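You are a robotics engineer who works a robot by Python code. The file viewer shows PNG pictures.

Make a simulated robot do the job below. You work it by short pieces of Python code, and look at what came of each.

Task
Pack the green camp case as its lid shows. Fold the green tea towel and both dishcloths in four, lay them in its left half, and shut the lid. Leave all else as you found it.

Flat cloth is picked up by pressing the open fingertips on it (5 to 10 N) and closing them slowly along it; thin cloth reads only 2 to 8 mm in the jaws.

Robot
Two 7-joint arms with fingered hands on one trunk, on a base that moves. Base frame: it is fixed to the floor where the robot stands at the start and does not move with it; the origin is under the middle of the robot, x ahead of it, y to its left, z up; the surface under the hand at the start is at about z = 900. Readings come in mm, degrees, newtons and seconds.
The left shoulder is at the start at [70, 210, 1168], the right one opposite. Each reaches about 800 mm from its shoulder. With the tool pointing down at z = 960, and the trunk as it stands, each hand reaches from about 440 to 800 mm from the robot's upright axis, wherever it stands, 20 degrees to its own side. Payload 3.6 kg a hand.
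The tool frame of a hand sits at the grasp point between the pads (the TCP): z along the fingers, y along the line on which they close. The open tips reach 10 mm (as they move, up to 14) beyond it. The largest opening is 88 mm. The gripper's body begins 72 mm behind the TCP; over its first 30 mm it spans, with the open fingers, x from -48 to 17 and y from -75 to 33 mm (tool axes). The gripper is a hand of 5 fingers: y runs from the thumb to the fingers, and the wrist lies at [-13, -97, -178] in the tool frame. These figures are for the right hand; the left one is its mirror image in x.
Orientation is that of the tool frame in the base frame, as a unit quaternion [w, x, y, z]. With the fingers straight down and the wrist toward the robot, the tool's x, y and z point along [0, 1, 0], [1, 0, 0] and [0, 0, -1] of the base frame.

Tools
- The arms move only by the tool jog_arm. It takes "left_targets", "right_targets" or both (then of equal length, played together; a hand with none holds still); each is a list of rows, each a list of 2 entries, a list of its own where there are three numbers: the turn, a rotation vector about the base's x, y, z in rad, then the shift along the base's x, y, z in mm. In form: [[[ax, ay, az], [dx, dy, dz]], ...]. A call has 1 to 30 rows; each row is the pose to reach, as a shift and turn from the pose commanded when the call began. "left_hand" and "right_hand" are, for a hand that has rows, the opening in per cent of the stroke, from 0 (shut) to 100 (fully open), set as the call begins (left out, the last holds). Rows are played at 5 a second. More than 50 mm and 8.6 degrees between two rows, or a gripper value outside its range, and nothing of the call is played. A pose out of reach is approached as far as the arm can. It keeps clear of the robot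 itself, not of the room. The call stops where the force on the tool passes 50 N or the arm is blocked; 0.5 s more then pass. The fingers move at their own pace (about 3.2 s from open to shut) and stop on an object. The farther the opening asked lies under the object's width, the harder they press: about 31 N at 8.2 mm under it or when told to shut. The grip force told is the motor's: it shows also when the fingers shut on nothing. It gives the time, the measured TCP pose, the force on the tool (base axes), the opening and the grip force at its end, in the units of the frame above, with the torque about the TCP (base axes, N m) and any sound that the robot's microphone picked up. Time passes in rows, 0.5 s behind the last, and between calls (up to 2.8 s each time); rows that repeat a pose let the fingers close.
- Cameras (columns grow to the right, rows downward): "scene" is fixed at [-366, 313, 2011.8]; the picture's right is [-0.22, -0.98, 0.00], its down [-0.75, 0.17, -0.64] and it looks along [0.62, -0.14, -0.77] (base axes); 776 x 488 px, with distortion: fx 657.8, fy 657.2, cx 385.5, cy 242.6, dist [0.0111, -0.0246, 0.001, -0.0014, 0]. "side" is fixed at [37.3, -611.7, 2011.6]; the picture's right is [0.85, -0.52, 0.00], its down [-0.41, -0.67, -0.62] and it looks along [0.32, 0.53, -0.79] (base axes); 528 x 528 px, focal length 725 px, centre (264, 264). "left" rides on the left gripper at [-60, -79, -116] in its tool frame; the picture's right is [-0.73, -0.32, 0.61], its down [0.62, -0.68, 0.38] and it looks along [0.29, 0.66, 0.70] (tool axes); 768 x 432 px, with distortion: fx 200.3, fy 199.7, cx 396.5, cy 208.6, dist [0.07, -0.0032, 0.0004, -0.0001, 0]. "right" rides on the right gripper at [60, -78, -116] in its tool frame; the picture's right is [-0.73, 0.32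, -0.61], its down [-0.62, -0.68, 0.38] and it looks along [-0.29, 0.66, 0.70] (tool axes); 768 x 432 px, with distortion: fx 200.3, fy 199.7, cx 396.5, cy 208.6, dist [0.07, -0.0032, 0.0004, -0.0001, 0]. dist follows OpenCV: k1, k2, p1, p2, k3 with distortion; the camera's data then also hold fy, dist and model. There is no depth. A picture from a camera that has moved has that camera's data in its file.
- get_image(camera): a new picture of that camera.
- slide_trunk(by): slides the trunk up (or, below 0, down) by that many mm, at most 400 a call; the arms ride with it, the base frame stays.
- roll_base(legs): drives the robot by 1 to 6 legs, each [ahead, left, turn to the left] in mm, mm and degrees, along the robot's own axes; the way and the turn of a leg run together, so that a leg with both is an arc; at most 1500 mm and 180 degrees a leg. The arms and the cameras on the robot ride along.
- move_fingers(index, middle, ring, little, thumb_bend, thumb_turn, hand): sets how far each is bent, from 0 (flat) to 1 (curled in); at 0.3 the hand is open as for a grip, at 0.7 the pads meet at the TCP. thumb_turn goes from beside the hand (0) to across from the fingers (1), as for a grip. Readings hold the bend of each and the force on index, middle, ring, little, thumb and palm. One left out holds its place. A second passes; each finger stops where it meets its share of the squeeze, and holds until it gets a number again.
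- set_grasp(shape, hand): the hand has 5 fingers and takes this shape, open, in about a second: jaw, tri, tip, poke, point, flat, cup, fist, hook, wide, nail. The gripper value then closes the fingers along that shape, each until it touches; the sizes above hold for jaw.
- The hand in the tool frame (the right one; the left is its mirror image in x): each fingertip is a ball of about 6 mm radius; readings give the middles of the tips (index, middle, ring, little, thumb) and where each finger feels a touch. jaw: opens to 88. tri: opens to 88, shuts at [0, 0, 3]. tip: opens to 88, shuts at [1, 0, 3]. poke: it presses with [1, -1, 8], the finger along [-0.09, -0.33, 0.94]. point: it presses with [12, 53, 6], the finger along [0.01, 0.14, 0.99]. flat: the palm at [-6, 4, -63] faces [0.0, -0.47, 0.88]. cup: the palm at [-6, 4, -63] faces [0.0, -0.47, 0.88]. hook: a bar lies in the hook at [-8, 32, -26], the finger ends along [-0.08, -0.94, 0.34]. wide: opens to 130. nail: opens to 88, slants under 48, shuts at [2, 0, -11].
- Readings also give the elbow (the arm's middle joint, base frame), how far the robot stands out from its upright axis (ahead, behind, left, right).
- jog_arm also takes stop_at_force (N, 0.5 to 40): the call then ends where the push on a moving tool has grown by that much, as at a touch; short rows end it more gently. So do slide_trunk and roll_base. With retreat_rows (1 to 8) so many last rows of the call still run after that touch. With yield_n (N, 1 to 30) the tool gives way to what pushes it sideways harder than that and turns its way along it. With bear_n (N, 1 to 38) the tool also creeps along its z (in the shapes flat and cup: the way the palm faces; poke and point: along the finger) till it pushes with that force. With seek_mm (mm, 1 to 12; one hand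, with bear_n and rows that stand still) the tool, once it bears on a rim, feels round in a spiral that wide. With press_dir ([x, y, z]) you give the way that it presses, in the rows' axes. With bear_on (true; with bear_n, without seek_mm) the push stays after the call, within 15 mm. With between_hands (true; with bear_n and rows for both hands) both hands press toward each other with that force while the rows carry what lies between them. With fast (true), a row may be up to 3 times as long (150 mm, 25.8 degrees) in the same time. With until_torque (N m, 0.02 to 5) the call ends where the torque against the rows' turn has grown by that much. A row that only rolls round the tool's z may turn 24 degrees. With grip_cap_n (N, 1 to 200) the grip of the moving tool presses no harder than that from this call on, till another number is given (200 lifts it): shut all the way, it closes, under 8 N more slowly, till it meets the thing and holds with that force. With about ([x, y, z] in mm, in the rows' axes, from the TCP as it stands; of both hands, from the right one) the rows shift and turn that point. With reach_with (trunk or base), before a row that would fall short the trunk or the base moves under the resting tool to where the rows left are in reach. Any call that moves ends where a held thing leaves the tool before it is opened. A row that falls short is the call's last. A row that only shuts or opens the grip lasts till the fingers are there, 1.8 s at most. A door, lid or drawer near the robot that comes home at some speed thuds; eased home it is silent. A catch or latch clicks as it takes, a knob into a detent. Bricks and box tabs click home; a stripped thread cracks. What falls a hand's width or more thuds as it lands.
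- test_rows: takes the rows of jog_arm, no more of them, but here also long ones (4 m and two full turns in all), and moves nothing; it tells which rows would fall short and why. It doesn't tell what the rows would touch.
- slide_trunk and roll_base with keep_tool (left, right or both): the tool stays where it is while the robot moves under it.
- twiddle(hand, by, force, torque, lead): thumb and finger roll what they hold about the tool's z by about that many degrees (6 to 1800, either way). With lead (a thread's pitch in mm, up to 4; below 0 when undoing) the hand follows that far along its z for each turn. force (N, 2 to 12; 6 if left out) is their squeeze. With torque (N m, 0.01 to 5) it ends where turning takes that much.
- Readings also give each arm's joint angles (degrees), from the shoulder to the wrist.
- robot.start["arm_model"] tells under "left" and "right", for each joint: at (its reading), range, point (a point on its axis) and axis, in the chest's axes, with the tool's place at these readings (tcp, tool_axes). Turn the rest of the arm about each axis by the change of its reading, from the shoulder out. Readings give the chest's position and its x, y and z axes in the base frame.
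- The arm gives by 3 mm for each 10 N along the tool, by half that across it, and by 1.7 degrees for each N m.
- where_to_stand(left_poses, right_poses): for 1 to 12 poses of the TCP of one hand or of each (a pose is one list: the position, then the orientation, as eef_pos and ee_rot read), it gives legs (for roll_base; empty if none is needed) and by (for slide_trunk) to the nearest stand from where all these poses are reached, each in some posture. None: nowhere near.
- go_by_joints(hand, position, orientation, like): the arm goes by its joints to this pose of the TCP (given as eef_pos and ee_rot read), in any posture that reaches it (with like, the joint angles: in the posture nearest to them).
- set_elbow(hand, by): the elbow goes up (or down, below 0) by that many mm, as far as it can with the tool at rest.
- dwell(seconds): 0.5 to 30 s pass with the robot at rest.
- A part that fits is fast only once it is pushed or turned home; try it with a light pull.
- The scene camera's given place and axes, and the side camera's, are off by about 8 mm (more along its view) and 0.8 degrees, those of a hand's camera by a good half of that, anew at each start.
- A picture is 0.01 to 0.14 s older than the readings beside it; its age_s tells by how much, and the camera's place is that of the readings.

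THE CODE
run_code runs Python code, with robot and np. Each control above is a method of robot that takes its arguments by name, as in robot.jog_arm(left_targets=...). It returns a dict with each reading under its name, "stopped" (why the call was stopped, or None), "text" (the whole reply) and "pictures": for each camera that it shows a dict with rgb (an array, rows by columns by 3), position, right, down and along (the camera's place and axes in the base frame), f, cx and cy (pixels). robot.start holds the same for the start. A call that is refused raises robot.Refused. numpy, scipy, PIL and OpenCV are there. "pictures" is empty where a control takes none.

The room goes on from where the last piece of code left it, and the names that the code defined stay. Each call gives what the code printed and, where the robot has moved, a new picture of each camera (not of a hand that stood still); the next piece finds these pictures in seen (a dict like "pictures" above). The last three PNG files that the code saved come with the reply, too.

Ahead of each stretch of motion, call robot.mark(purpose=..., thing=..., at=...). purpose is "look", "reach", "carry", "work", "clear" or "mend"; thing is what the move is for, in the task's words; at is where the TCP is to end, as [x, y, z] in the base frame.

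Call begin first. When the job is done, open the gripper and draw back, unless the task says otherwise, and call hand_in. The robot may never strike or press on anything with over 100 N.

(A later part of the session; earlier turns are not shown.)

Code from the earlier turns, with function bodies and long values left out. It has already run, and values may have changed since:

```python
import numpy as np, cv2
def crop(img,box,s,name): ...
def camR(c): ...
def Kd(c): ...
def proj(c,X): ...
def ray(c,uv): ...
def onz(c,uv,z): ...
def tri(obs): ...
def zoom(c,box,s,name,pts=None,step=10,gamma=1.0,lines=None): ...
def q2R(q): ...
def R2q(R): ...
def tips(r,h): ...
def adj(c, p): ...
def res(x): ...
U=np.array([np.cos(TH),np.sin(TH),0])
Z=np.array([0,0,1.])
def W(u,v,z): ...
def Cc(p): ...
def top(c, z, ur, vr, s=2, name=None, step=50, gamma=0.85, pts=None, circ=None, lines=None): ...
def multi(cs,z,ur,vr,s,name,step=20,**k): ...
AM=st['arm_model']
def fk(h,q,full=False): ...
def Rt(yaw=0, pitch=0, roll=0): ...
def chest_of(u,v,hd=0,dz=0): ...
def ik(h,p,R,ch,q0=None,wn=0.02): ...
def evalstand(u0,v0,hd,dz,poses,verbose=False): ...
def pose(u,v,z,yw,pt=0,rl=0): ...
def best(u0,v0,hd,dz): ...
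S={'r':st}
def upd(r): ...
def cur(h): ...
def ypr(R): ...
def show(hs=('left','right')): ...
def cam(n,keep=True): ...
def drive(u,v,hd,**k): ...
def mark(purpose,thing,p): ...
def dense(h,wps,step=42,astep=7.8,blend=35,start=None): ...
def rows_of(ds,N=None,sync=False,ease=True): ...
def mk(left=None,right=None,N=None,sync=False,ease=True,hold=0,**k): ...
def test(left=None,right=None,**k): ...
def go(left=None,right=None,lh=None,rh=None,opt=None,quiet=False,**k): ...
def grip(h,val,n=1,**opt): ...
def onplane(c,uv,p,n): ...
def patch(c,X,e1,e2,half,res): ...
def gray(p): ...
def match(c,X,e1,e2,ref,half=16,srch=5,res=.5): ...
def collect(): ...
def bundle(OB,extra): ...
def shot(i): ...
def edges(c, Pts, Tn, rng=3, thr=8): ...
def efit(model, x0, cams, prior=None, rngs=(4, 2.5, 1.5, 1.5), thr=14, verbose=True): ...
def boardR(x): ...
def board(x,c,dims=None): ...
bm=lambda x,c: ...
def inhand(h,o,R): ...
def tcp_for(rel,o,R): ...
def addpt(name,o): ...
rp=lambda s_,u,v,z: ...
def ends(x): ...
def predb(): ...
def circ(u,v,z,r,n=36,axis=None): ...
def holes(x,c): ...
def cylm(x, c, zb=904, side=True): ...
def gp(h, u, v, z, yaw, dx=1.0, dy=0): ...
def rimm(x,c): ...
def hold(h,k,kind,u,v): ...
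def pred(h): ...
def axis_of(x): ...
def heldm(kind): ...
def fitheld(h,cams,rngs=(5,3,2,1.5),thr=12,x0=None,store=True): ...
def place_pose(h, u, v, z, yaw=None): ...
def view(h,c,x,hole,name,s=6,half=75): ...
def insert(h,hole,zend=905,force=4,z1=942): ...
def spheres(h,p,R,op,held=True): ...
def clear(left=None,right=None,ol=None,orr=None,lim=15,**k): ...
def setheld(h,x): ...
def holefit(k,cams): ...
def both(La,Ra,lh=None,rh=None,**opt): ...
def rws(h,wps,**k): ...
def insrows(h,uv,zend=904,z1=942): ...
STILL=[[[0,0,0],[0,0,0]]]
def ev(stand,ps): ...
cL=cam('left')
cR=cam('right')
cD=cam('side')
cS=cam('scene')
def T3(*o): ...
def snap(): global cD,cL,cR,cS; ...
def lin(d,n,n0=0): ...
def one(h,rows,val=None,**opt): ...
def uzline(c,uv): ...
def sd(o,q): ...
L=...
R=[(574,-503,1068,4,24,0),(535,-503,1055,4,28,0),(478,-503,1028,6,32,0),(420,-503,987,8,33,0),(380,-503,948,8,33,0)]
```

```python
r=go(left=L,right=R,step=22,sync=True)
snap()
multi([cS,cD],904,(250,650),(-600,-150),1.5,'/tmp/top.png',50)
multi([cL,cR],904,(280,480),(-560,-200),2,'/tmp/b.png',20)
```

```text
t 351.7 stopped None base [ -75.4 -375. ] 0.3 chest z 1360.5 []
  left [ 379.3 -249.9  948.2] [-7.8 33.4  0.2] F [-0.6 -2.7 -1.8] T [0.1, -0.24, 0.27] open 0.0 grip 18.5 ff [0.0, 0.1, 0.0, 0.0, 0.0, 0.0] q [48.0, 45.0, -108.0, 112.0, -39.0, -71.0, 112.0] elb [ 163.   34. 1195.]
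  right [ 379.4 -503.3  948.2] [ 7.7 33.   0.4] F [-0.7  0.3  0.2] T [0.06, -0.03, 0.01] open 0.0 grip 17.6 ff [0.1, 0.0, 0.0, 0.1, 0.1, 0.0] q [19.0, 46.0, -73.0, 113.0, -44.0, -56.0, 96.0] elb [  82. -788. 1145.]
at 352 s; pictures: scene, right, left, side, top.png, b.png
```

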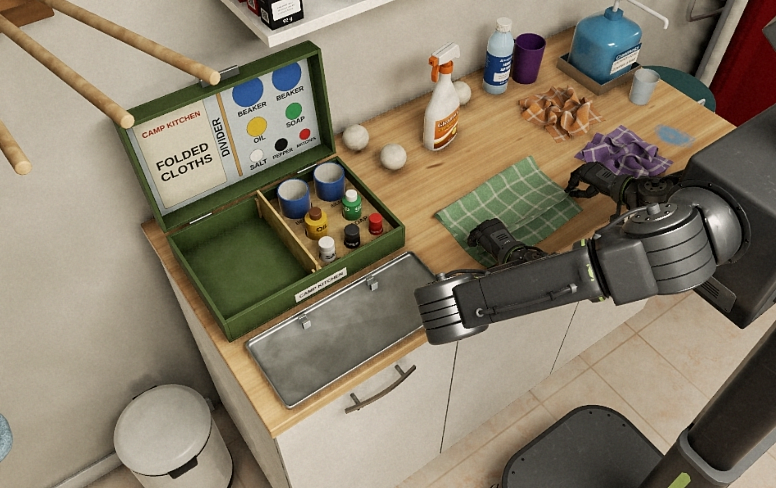

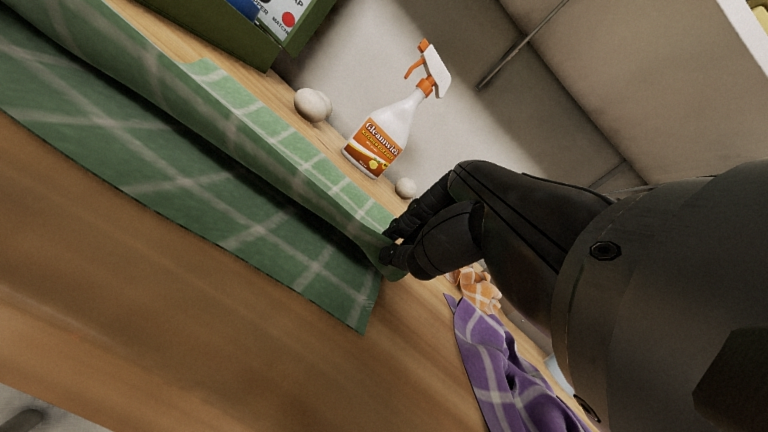

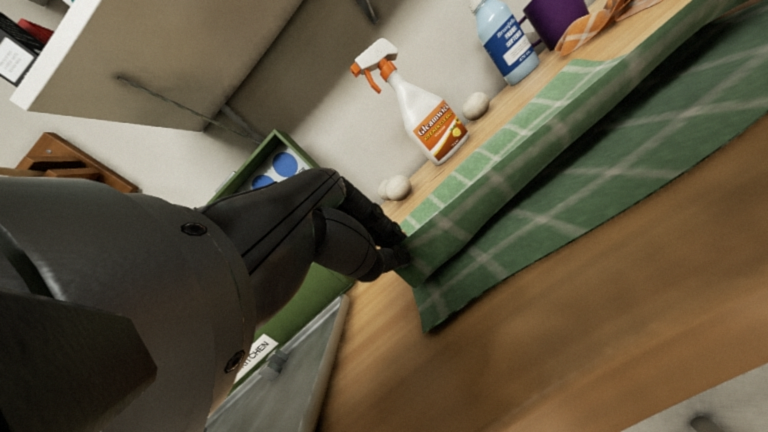

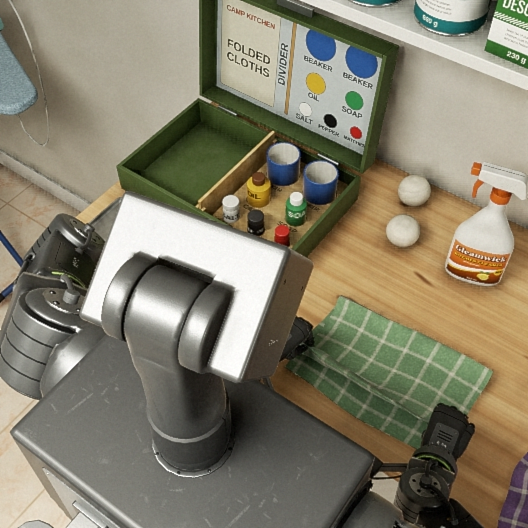

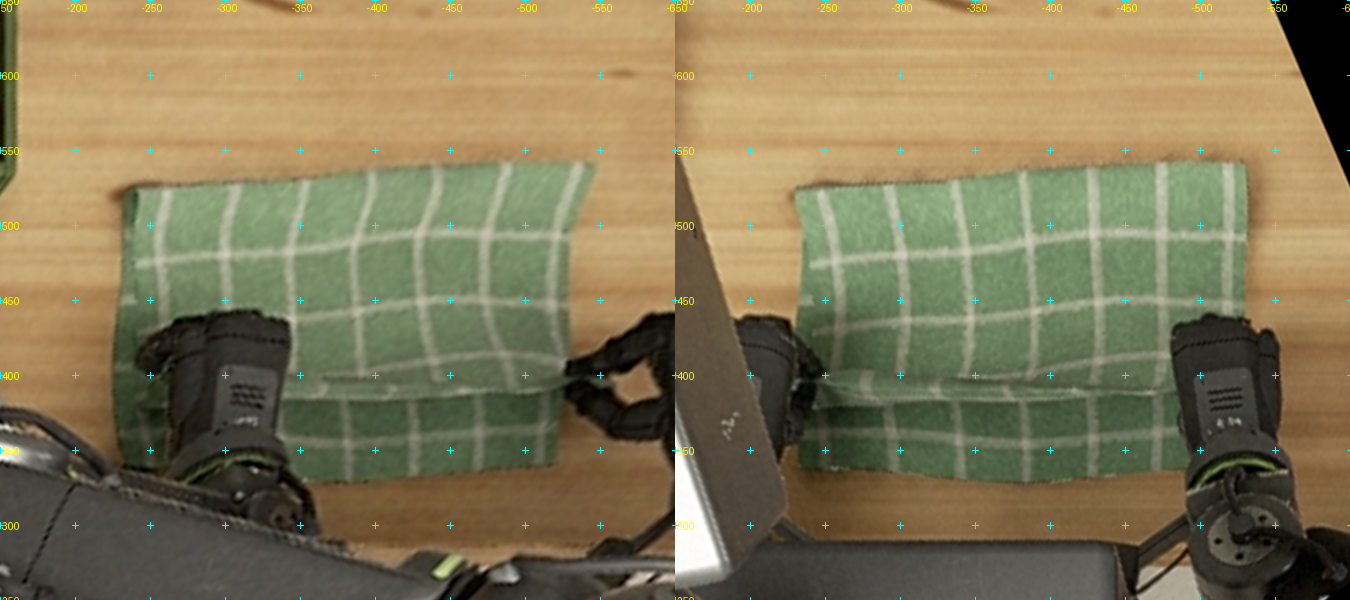

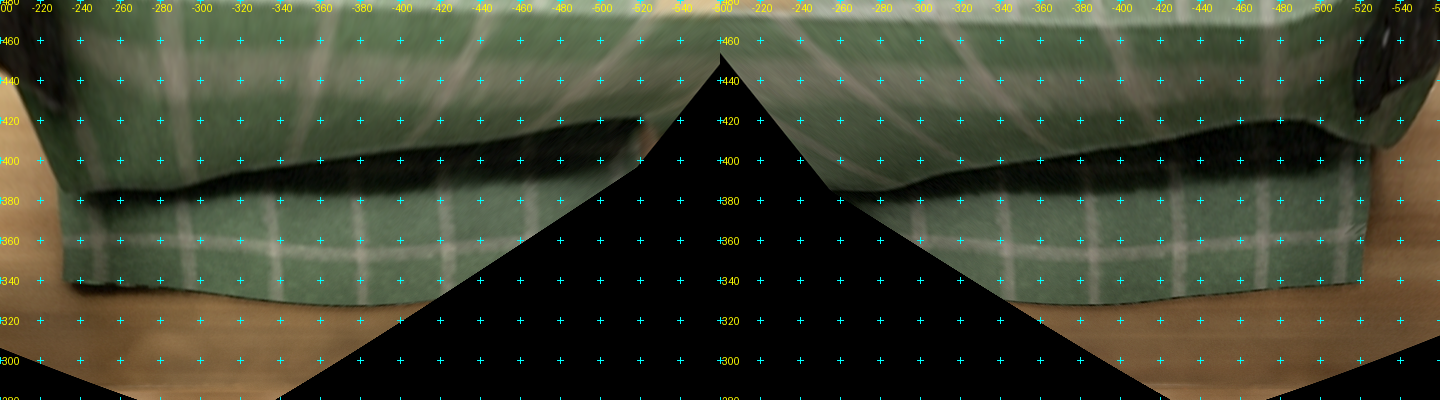

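```python
mark('mend','green tea towel',(378,-503,943))
L=[(445,-250,1040,-6,28,0),(525,-250,1090,-4,22,0),(596,-250,1092,-4,20,0),(620,-250,1040,-4,24,0,{'step':22}),(570,-250,1018,-4,28,0,{'step':24}),(470,-250,990,-6,32,0,{'step':24}),(378,-250,943,-8,33,0,{'step':22})]
R=[(445,-503,1040,6,28,0),(525,-503,1088,4,22,0),(586,-503,1088,4,20,0),(612,-503,1040,4,24,0,{'step':22}),(566,-503,1020,4,28,0,{'step':24}),(470,-503,990,6,32,0,{'step':24}),(378,-503,943,8,33,0,{'step':22})]
clear(L,R,step=32,sync=True,blend=18,lim=40)
r=go(left=L,right=R,step=32,sync=True,blend=18)
snap()
multi([cS,cD],906,(250,650),(-600,-150),1.5,'/tmp/top.png',50)
multi([cL,cR],904,(280,480),(-560,-200),2,'/tmp/b.png',20)
```

```text
24 rows; hands apart 106 {}
every row is in reach
t 357.0 stopped None base [ -75.4 -375. ] 0.3 chest z 1360.0 []
  left [ 378.2 -250.   943.1] [-7.7 32.8 -0.3] F [ 0.  -3.4 -1.8] T [0.13, -0.21, 0.33] open 0.0 grip 18.0 ff [0.0, 0.0, 0.0, 0.0, 0.1, 0.0] q [43.0, 46.0, -102.0, 112.0, -40.0, -68.0, 110.0] elb [ 149.   36. 1185.]
  right [ 378.5 -503.2  943.4] [ 8.2 33.3 -0.1] F [-1.2  1.1  0. ] T [0.03, -0.09, -0.1] open 0.0 grip 18.1 ff [0.0, 0.0, 0.1, 0.0, 0.0, 0.0] q [15.0, 45.0, -68.0, 112.0, -45.0, -54.0, 93.0] elb [  68. -783. 1135.]
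at 357 s; pictures: scene, right, left, side, top.png, b.png
```

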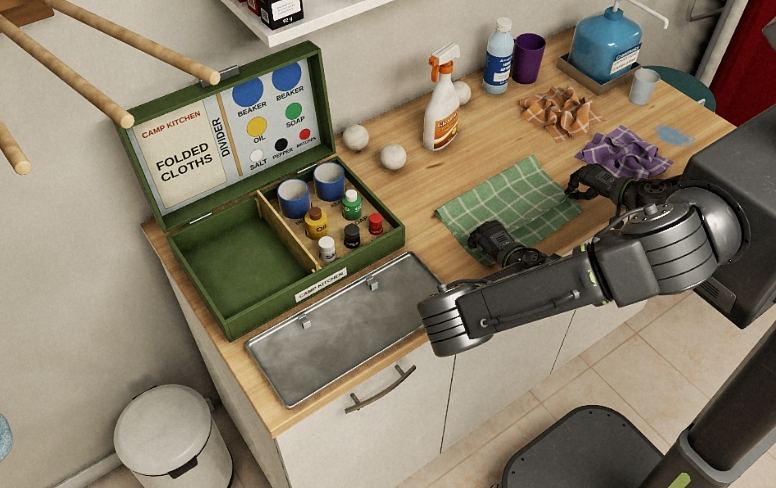

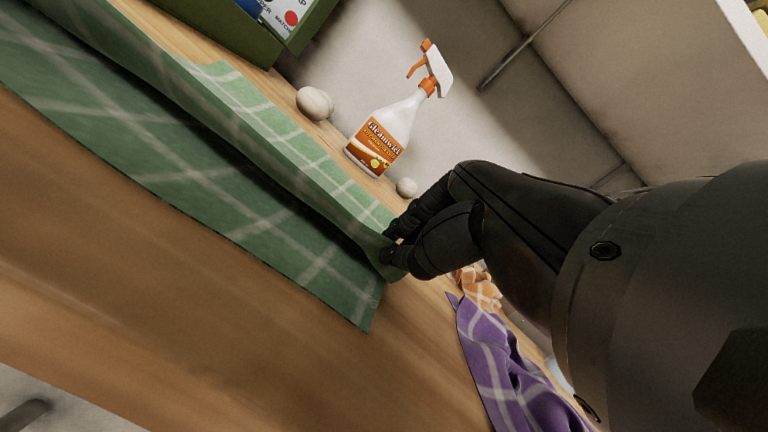

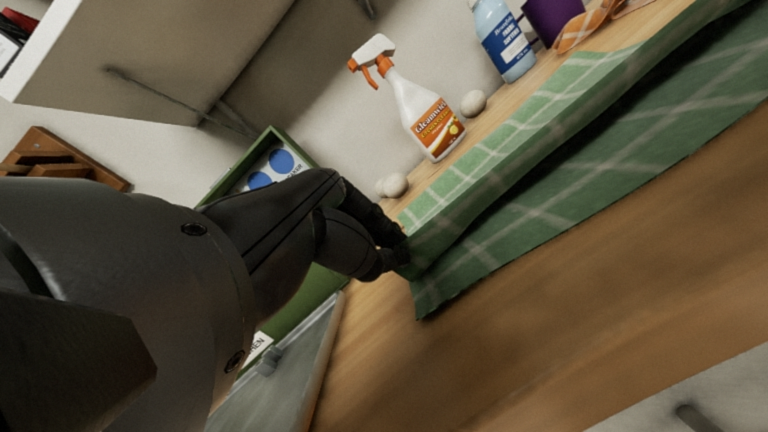

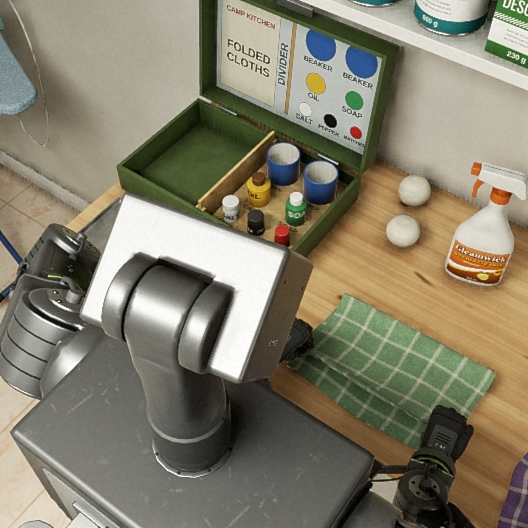

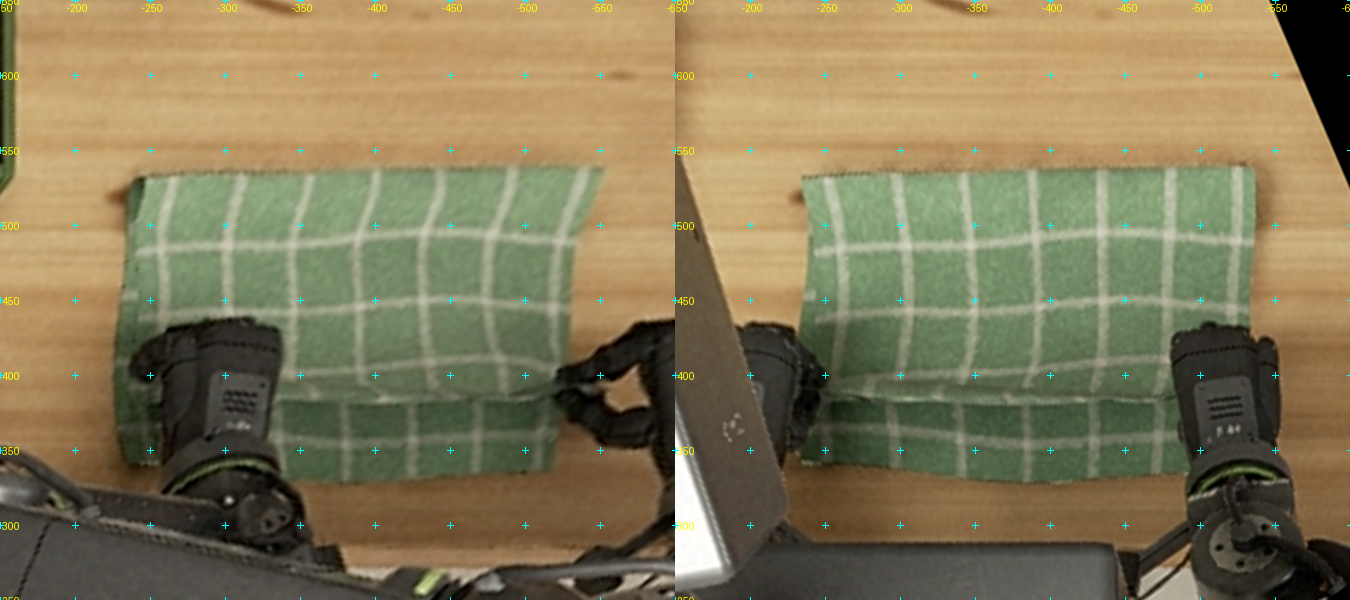

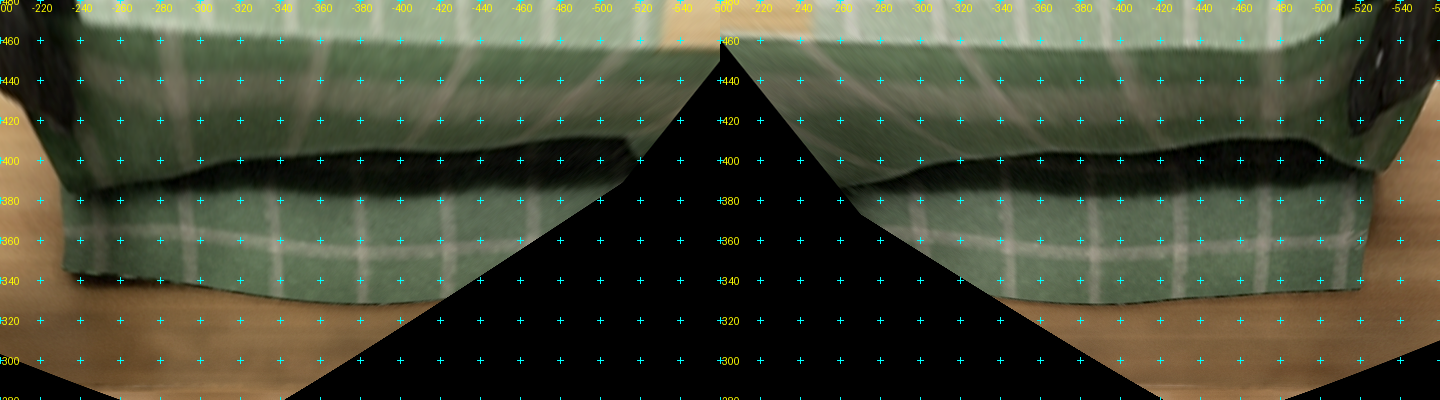

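```python
mark('work','green tea towel',(362,-503,930))
r=go(left=[(362,-249,930,-8,33,0)],right=[(362,-502,930,8,33,0)],step=12)
mark('clear','green tea towel',(335,-502,975))
rows=STILL*3+[[[0,0,0],list(map(float,-U*a+Z*b))] for a,b in [(6,1),(14,4),(22,12),(27,26),(28,45)]]
r=both(rows,rows,lh=45,rh=45)
snap()
multi([cS,cD],906,(250,650),(-600,-150),1.5,'/tmp/top.png',50)
```

```text
t 358.3 stopped None base [ -75.4 -375. ] 0.3 chest z 1360.0 []
  left [ 361.9 -249.2  929.8] [-8.5 33.1  0.3] F [-0.3 -2.5 -1.6] T [0.1, -0.2, 0.27] open 0.0 grip 18.0 ff [0.1, 0.1, 0.1, 0.0, 0.0, 0.0] q [40.0, 46.0, -103.0, 111.0, -43.0, -69.0, 111.0] elb [ 141.   35. 1177.]
  right [ 361.4 -501.7  930.1] [ 8.4 32.9 -0.5] F [-1.1  0.6 -0.2] T [0.04, -0.1, -0.06] open 0.0 grip 17.9 ff [0.1, 0.1, 0.0, 0.0, 0.0, 0.0] q [12.0, 45.0, -68.0, 111.0, -48.0, -54.0, 95.0] elb [  58. -781. 1130.]
t 361.3 stopped None base [ -75.4 -375. ] 0.3 chest z 1359.9 []
  left [ 334.  -249.2  974.5] [-8.5 32.9  0.3] F [-0.6 -1.7 -2.2] T [0.04, -0.32, 0.22] open 39.8 grip 0.1 ff [0.0, 0.1, 0.0, 0.0, 0.1, 0.0] q [34.0, 51.0, -96.0, 124.0, -43.0, -71.0, 102.0] elb [ 114.   56. 1182.]
  right [ 333.6 -502.   974.9] [ 8.4 32.9 -0.5] F [-1.4  0.   0.3] T [0.02, -0.06, -0.11] open 39.0 grip 0.1 ff [0.0, 0.1, 0.1, 0.0, 0.1, 0.0] q [10.0, 49.0, -68.0, 124.0, -45.0, -60.0, 89.0] elb [  47. -800. 1145.]
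at 361 s; pictures: scene, right, left, side, top.png
```

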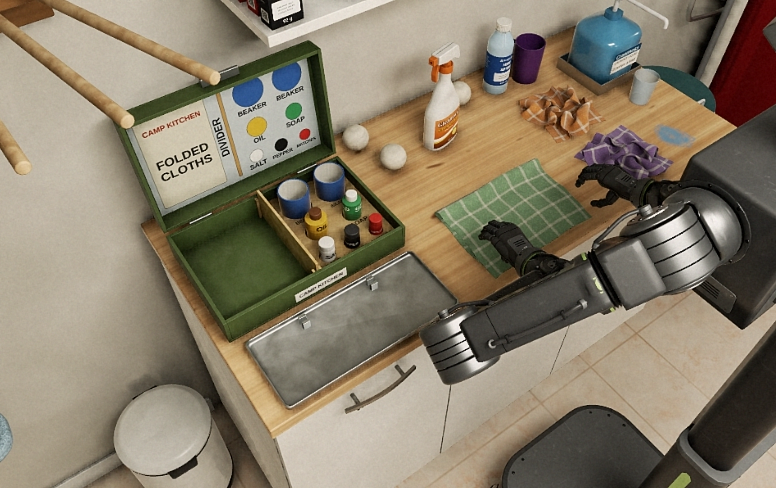

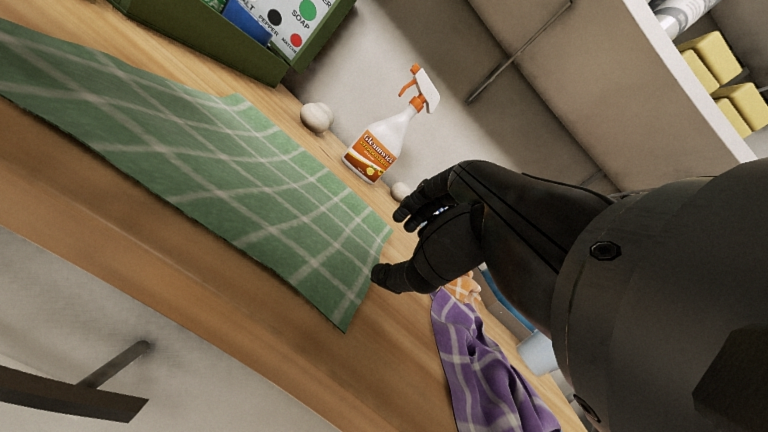

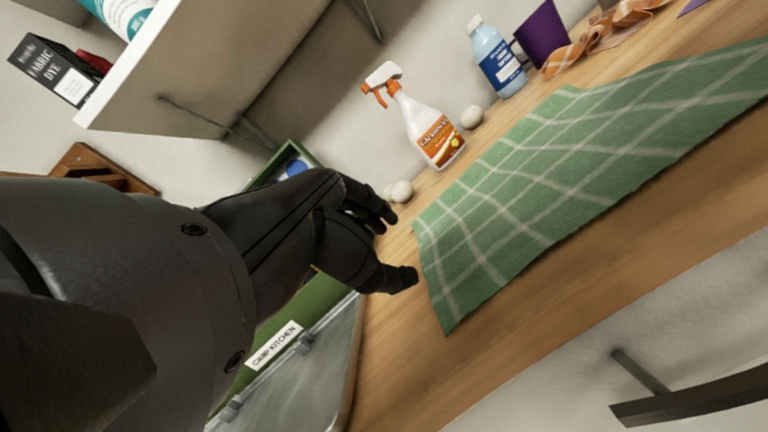

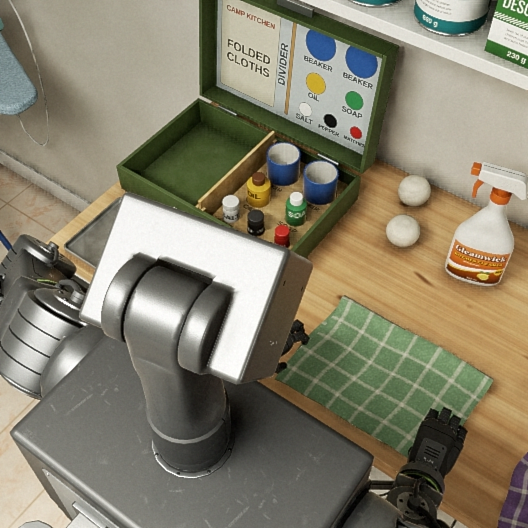

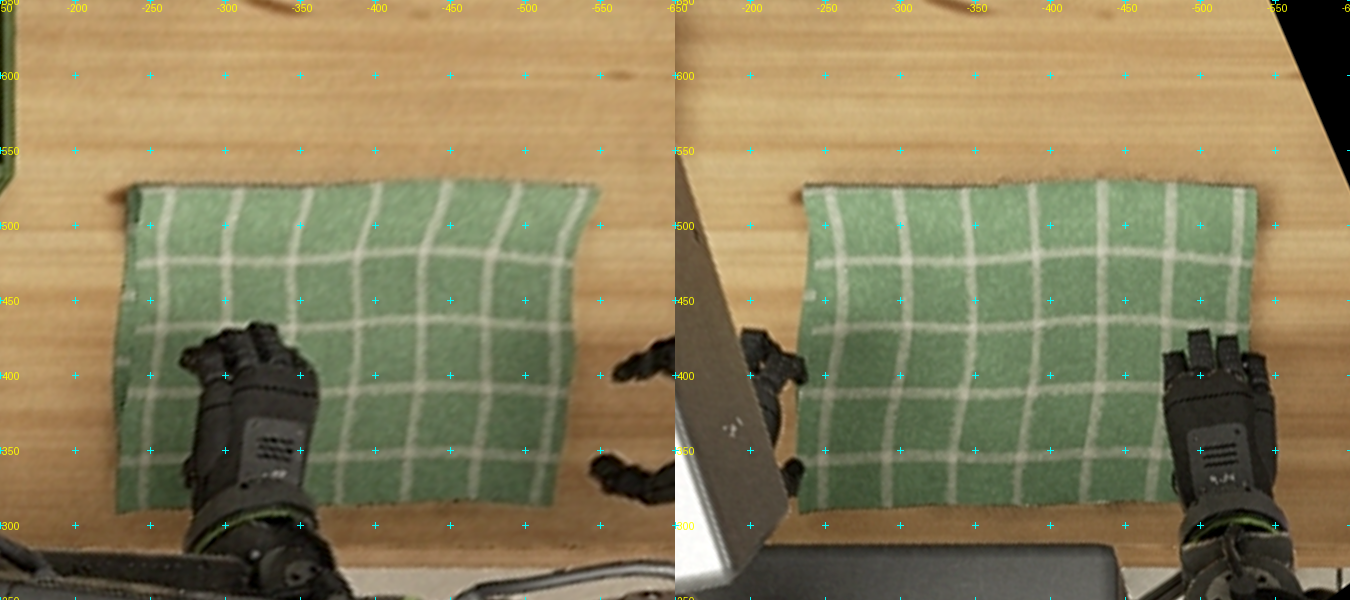

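```python
def evq(stand,ps):
    for h,n,u,v,z,*o in ps:
        q0=S['r'][h+'_joints'] if h+'_joints' in S['r'] else None
        q,e,m,el=ik(h,W(u,v,z),Rt(*o),chest_of(*stand),q0=q0)
        print(stand,h,n,'err',round(e),'margin',round(m),np.round(q).tolist(),'elb',np.round(el).tolist())
print([k for k in S['r'].keys()])
print(AM['left']['range'])
for st in [(-75,-375,0,190),(-75,-375,0,100)]:
  for ul,ur in [(362,495),(495,362)]:
    print('left u',ul,'right u',ur)
    for y in (90,75):
        ev(st,[('left','L',ul,-258,911,-y,0.8,0),('right','L',ur,-258,911,y,0.8,0),('left','mid',ul,-380,1030,-y,0,0),('right','mid',ur,-380,1030,y,10,0),('left','R',ul,-505,930,-y,0,0),('right','R',ur,-505,930,y,0,0),('right','R30',ur,-505,930,y,30,0),('left','L30',ul,-258,930,-y,30,0)])
```

```text
['stopped', 'text', 'time', 'left_eef_pos', 'left_ee_rot', 'left_force', 'left_ft_torque', 'left_opening', 'left_gripper_force', 'left_shape', 'left_bend', 'left_finger forces', 'left_fingertips', 'left_joint angles', 'left_elbow', 'right_eef_pos', 'right_ee_rot', 'right_force', 'right_ft_torque', 'right_opening', 'right_gripper_force', 'right_shape', 'right_bend', 'right_finger forces', 'right_fingertips', 'right_joint angles', 'right_elbow', 'trunk travel left (down, up)', 'robot x, y, heading', 'stands out', 'chest position', 'chest axes', 'pictures', 'arm_model', "left joints allow a turn about the tool's z of", "right joints allow a turn about the tool's z of", 'left_touch', 'stopped in row 4 (left hand)', 'left_mean force', 'right_mean force', 'stopped in row 17 (left hand)', 'right_touch', 'stopped in row 11 (right hand)', 'stopped in row 11 (left hand)', 'stopped in row 12 (right hand)', 'stopped in row 1 (left hand)', 'left hand out of reach, approached as far as the arm can', 'right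 hand out of reach, approached as far as the arm can']
[[-66.0, 170.0], [-23.0, 147.0], [-147.0, 147.0], [2.0, 144.0], [-164.0, 164.0], [-81.0, 81.0], [-172.0, 172.0]]
left u 362 right u 495
(-75, -375, 0, 190) l.L:31 r.L:X34 l.mid:29 r.mid:21 l.R:29 r.R:19 r.R30:X15 l.L30:18
(-75, -375, 0, 190) l.L:39 r.L:X4 l.mid:30 r.mid:32 l.R:31 r.R:28 r.R30:16 l.L30:28
left u 495 right u 362
(-75, -375, 0, 190) l.L:19 r.L:31 l.mid:22 r.mid:32 l.R:X27 r.R:30 r.R30:17 l.L30:X14
(-75, -375, 0, 190) l.L:28 r.L:33 l.mid:28 r.mid:35 l.R:5 r.R:37 r.R30:27 l.L30:17
left u 362 right u 495
(-75, -375, 0, 100) l.L:28 r.L:14 l.mid:27 r.mid:20 l.R:30 r.R:18 r.R30:6 l.L30:20
(-75, -375, 0, 100) l.L:34 r.L:22 l.mid:28 r.mid:28 l.R:30 r.R:26 r.R30:21 l.L30:33
left u 495 right u 362
(-75, -375, 0, 100) l.L:19 r.L:31 l.mid:19 r.mid:29 l.R:13 r.R:27 r.R30:19 l.L30:7
(-75, -375, 0, 100) l.L:27 r.L:31 l.mid:25 r.mid:28 l.R:21 r.R:32 r.R30:31 l.L30:21
at 361 s; pictures: none, as the robot has not moved
```

```python
mark('reach','green tea towel',(368,-258,945))
L=[(400,-235,1030,-35,18,0),(490,-258,1045,-88,0.8,0)]
R=[(345,-440,1030,35,18,0),(368,-258,1045,88,0.8,0)]
clear(L,R,ol=50,orr=50,sync=True,lim=40)
```

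```text
13 rows; hands apart 54 {}
every row is in reach
at 361 s; pictures: scene, side
```

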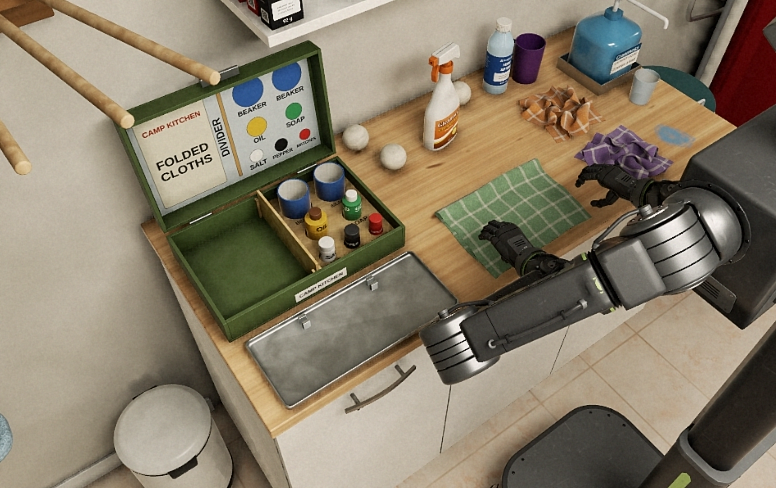

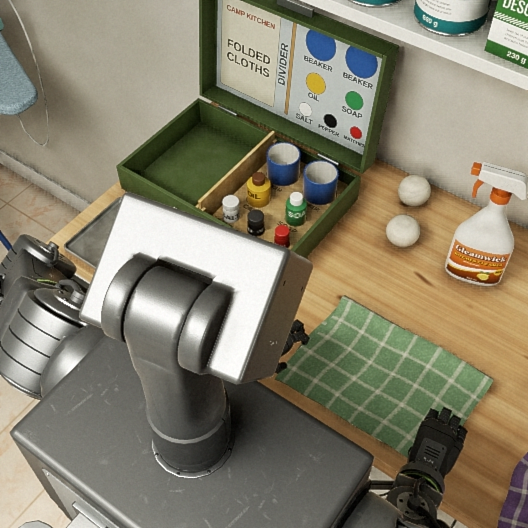

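```python
r=go(left=L,right=R,lh=56,rh=56,sync=True)
upd(robot.slide_trunk(by=-100)); show()
snap()
for h in ('left','right'): print(h,np.round(Cc(tips(S['r'],h)),1).tolist())
multi([cL,cR],905,(300,560),(-340,-180),3.5,'/tmp/b.png',20)
```

```text
t 364.6 stopped None base [ -75.4 -375. ] 0.3 chest z 1360.3 []
  left [ 489.8 -256.9 1044.9] [-88.1   1.1  -0.2] F [-0.2  0.3  0.2] T [-0.03, -0.02, 0.02] open 48.8 grip 0.0 ff [0.0, 0.0, 0.0, 0.0, 0.0, 0.1] q [102.0, 24.0, -142.0, 72.0, -7.0, 40.0, 85.0] elb [ 281.  -55. 1395.]
  right [ 368.3 -257.5 1045. ] [87.8  0.7  0.1] F [0.6 0.3 0.2] T [-0.05, 0.08, 0.02] open 48.0 grip 0.1 ff [0.1, 0.0, 0.0, 0.0, 0.0, 0.0] q [74.0, 14.0, -95.0, 91.0, 82.0, -45.0, -13.0] elb [ 289. -634. 1273.]
t 366.4 stopped None base [ -75.4 -374.9] 0.3 chest z 1259.6 []
  left [ 489.8 -256.9  945.9] [-88.    1.1  -0.1] F [-0.3 -0.3  0.6] T [0.08, -0.05, 0.02] open 48.8 grip 0.1 ff [0.0, 0.0, 0.0, 0.0, 0.1, 0.1] q [102.0, 24.0, -143.0, 72.0, -6.0, 40.0, 85.0] elb [ 282.  -56. 1297.]
  right [ 368.3 -257.1  945.7] [87.7  0.7  0.1] F [0.2 0.1 0.3] T [-0.04, 0.03, 0.02] open 48.0 grip 0.1 ff [0.1, 0.1, 0.0, 0.0, 0.0, 0.2] q [74.0, 14.0, -95.0, 91.0, 82.0, -45.0, -13.0] elb [ 289. -634. 1173.]
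left [[485.7, -288.2, 943.3], [500.3, -287.8, 943.6], [513.1, -287.5, 946.4], [527.1, -286.9, 957.2], [488.8, -225.7, 942.8]]
right [[364.8, -227.3, 943.0], [377.8, -226.9, 942.9], [392.8, -226.3, 945.0], [404.9, -225.9, 956.2], [367.2, -288.0, 943.5]]
at 366 s; pictures: scene, right, left, side, b.png
```

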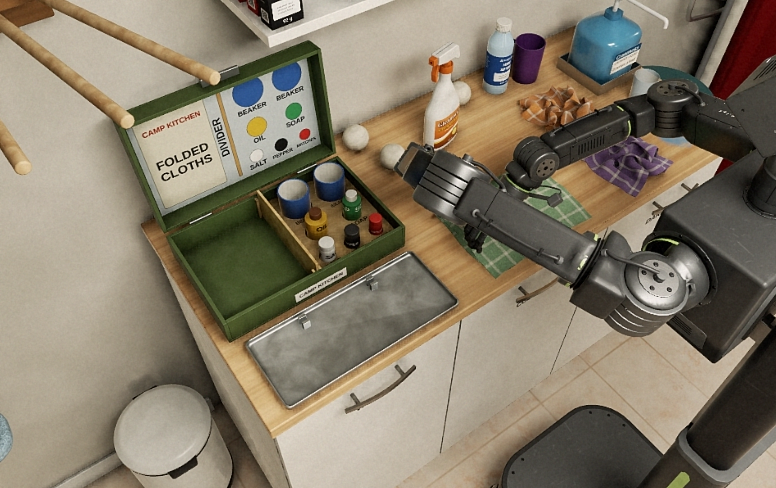

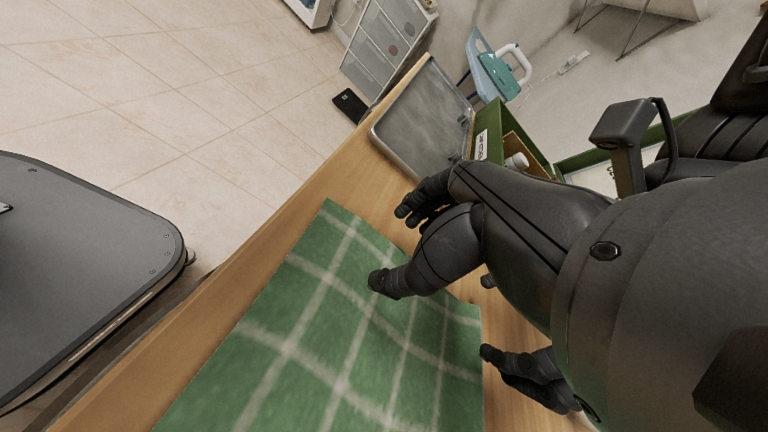

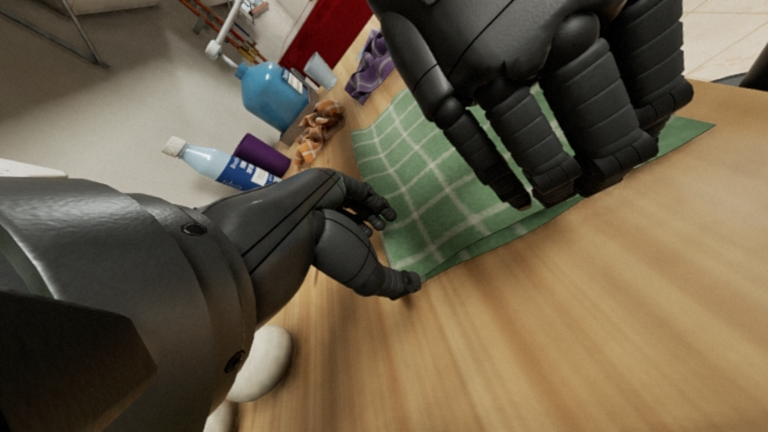

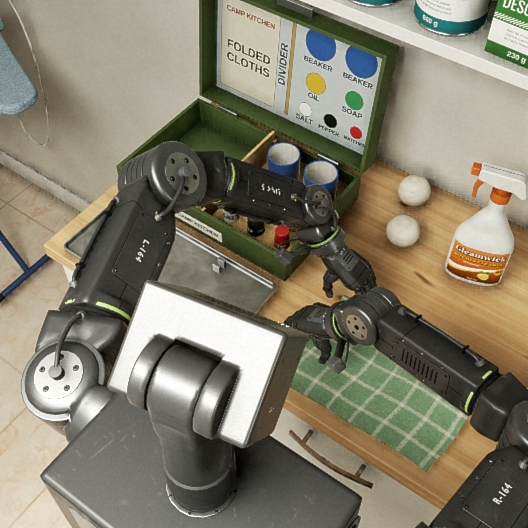

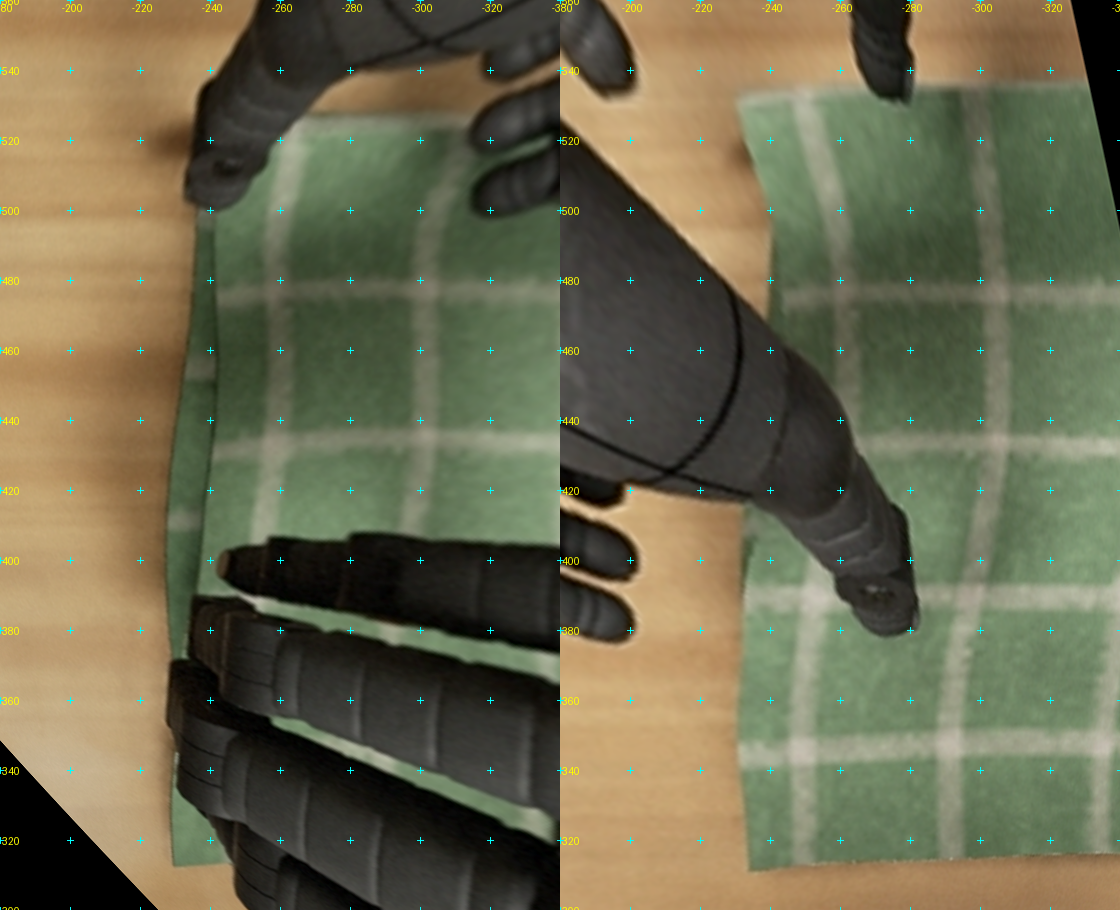

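```python
r=go(left=[(491,-263,917,-88,0.8,0)],right=[(368,-256,916,88,0.8,0)],step=14)
mark('work','green tea towel',(368,-283,912))
r=both(STILL*5,STILL*5,bear_n=9)
rows=lin((0,-26,0),10)+[lin((0,-26,0),10)[-1]]*2
r=both(rows,rows,lh=0,rh=0,bear_n=9,grip_cap_n=7)
r=both(lin((0,-8,32),3),lin((0,-8,32),3),lh=0,rh=0,grip_cap_n=18)
snap()
zoom(cL,(320,100,700,340),3,'/tmp/a.png',step=20,gamma=0.8)
zoom(cR,(230,130,530,400),4,'/tmp/b.png',step=20,gamma=0.8)
```

```text
t 367.7 stopped None base [ -75.4 -375. ] 0.3 chest z 1259.6 []
  left [ 491.1 -263.4  916.4] [-88.    0.8  -0.1] F [-0.3 -0.1  1.2] T [0.07, -0.02, 0.01] open 48.8 grip 0.1 ff [0.1, 0.1, 0.0, 0.0, 0.0, 0.1] q [95.0, 24.0, -136.0, 69.0, -15.0, 40.0, 89.0] elb [ 284.  -55. 1264.]
  right [ 368.  -256.8  914.9] [87.7  0.7  0.1] F [-0.4 -0.8  0.2] T [0.07, -0.04, -0.03] open 48.0 grip 0.1 ff [0.0, 0.1, 0.0, 0.0, 0.0, 0.0] q [71.0, 14.0, -96.0, 88.0, 81.0, -42.0, -15.0] elb [ 284. -629. 1157.]
t 369.1 stopped None base [ -75.4 -374.9] 0.3 chest z 1259.8 []
  left [ 490.9 -264.4  910.5] [-88.1   1.2   0.2] F [-1.   0.1  8.6] T [-0.1, -0.06, -0.01] open 48.8 grip 0.0 ff [0.1, 0.1, 0.0, 0.0, 1.0, 0.0] q [93.0, 24.0, -135.0, 67.0, -15.0, 40.0, 88.0] elb [ 285.  -57. 1257.]
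  right [ 368.1 -256.   911. ] [87.6  0.3 -0.1] F [-0.6 -0.1 10. ] T [-0.31, 0.05, -0.02] open 48.4 grip 0.0 ff [0.1, 0.1, 0.0, 0.0, 0.0, 0.0] q [70.0, 13.0, -96.0, 87.0, 81.0, -42.0, -16.0] elb [ 284. -625. 1155.]
t 372.1 stopped None base [ -75.4 -375. ] 0.3 chest z 1259.7 []
  left [ 491.3 -290.3  911.3] [-88.1   0.9   0.2] F [-1.9  0.3  8.7] T [-0.02, -0.05, 0.0] open 0.0 grip 7.2 ff [0.0, 0.0, 0.0, 0.1, 0.3, 0.0] q [94.0, 21.0, -135.0, 67.0, -15.0, 38.0, 90.0] elb [ 290.  -73. 1258.]
  right [ 367.8 -282.2  911.8] [87.7  0.8 -0. ] F [1.  0.7 7. ] T [0.0, 0.06, 0.01] open 0.0 grip 6.8 ff [0.0, 0.1, 0.1, 0.0, 0.0, 0.0] q [70.0, 18.0, -96.0, 91.0, 81.0, -42.0, -17.0] elb [ 279. -651. 1155.]
t 373.5 stopped None base [ -75.4 -374.9] 0.3 chest z 1260.0 []
  left [ 491.  -298.1  939.3] [-88.1   0.8   0.1] F [-0.2 -0.1 -0.4] T [-0.0, -0.03, -0.01] open 0.0 grip 18.4 ff [0.1, 0.0, 0.0, 0.0, 0.1, 0.0] q [96.0, 23.0, -132.0, 71.0, -21.0, 39.0, 97.0] elb [ 287.  -65. 1274.]
  right [ 368.4 -290.6  939.8] [87.7  0.7  0.1] F [-0.5  0.4 -0.3] T [-0.04, -0.03, -0.03] open 0.0 grip 17.6 ff [0.0, 0.0, 0.1, 0.0, 0.1, 0.0] q [73.0, 20.0, -94.0, 95.0, 82.0, -44.0, -15.0] elb [ 281. -664. 1170.]
at 374 s; pictures: scene, right, left, side, a.png, b.png
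```

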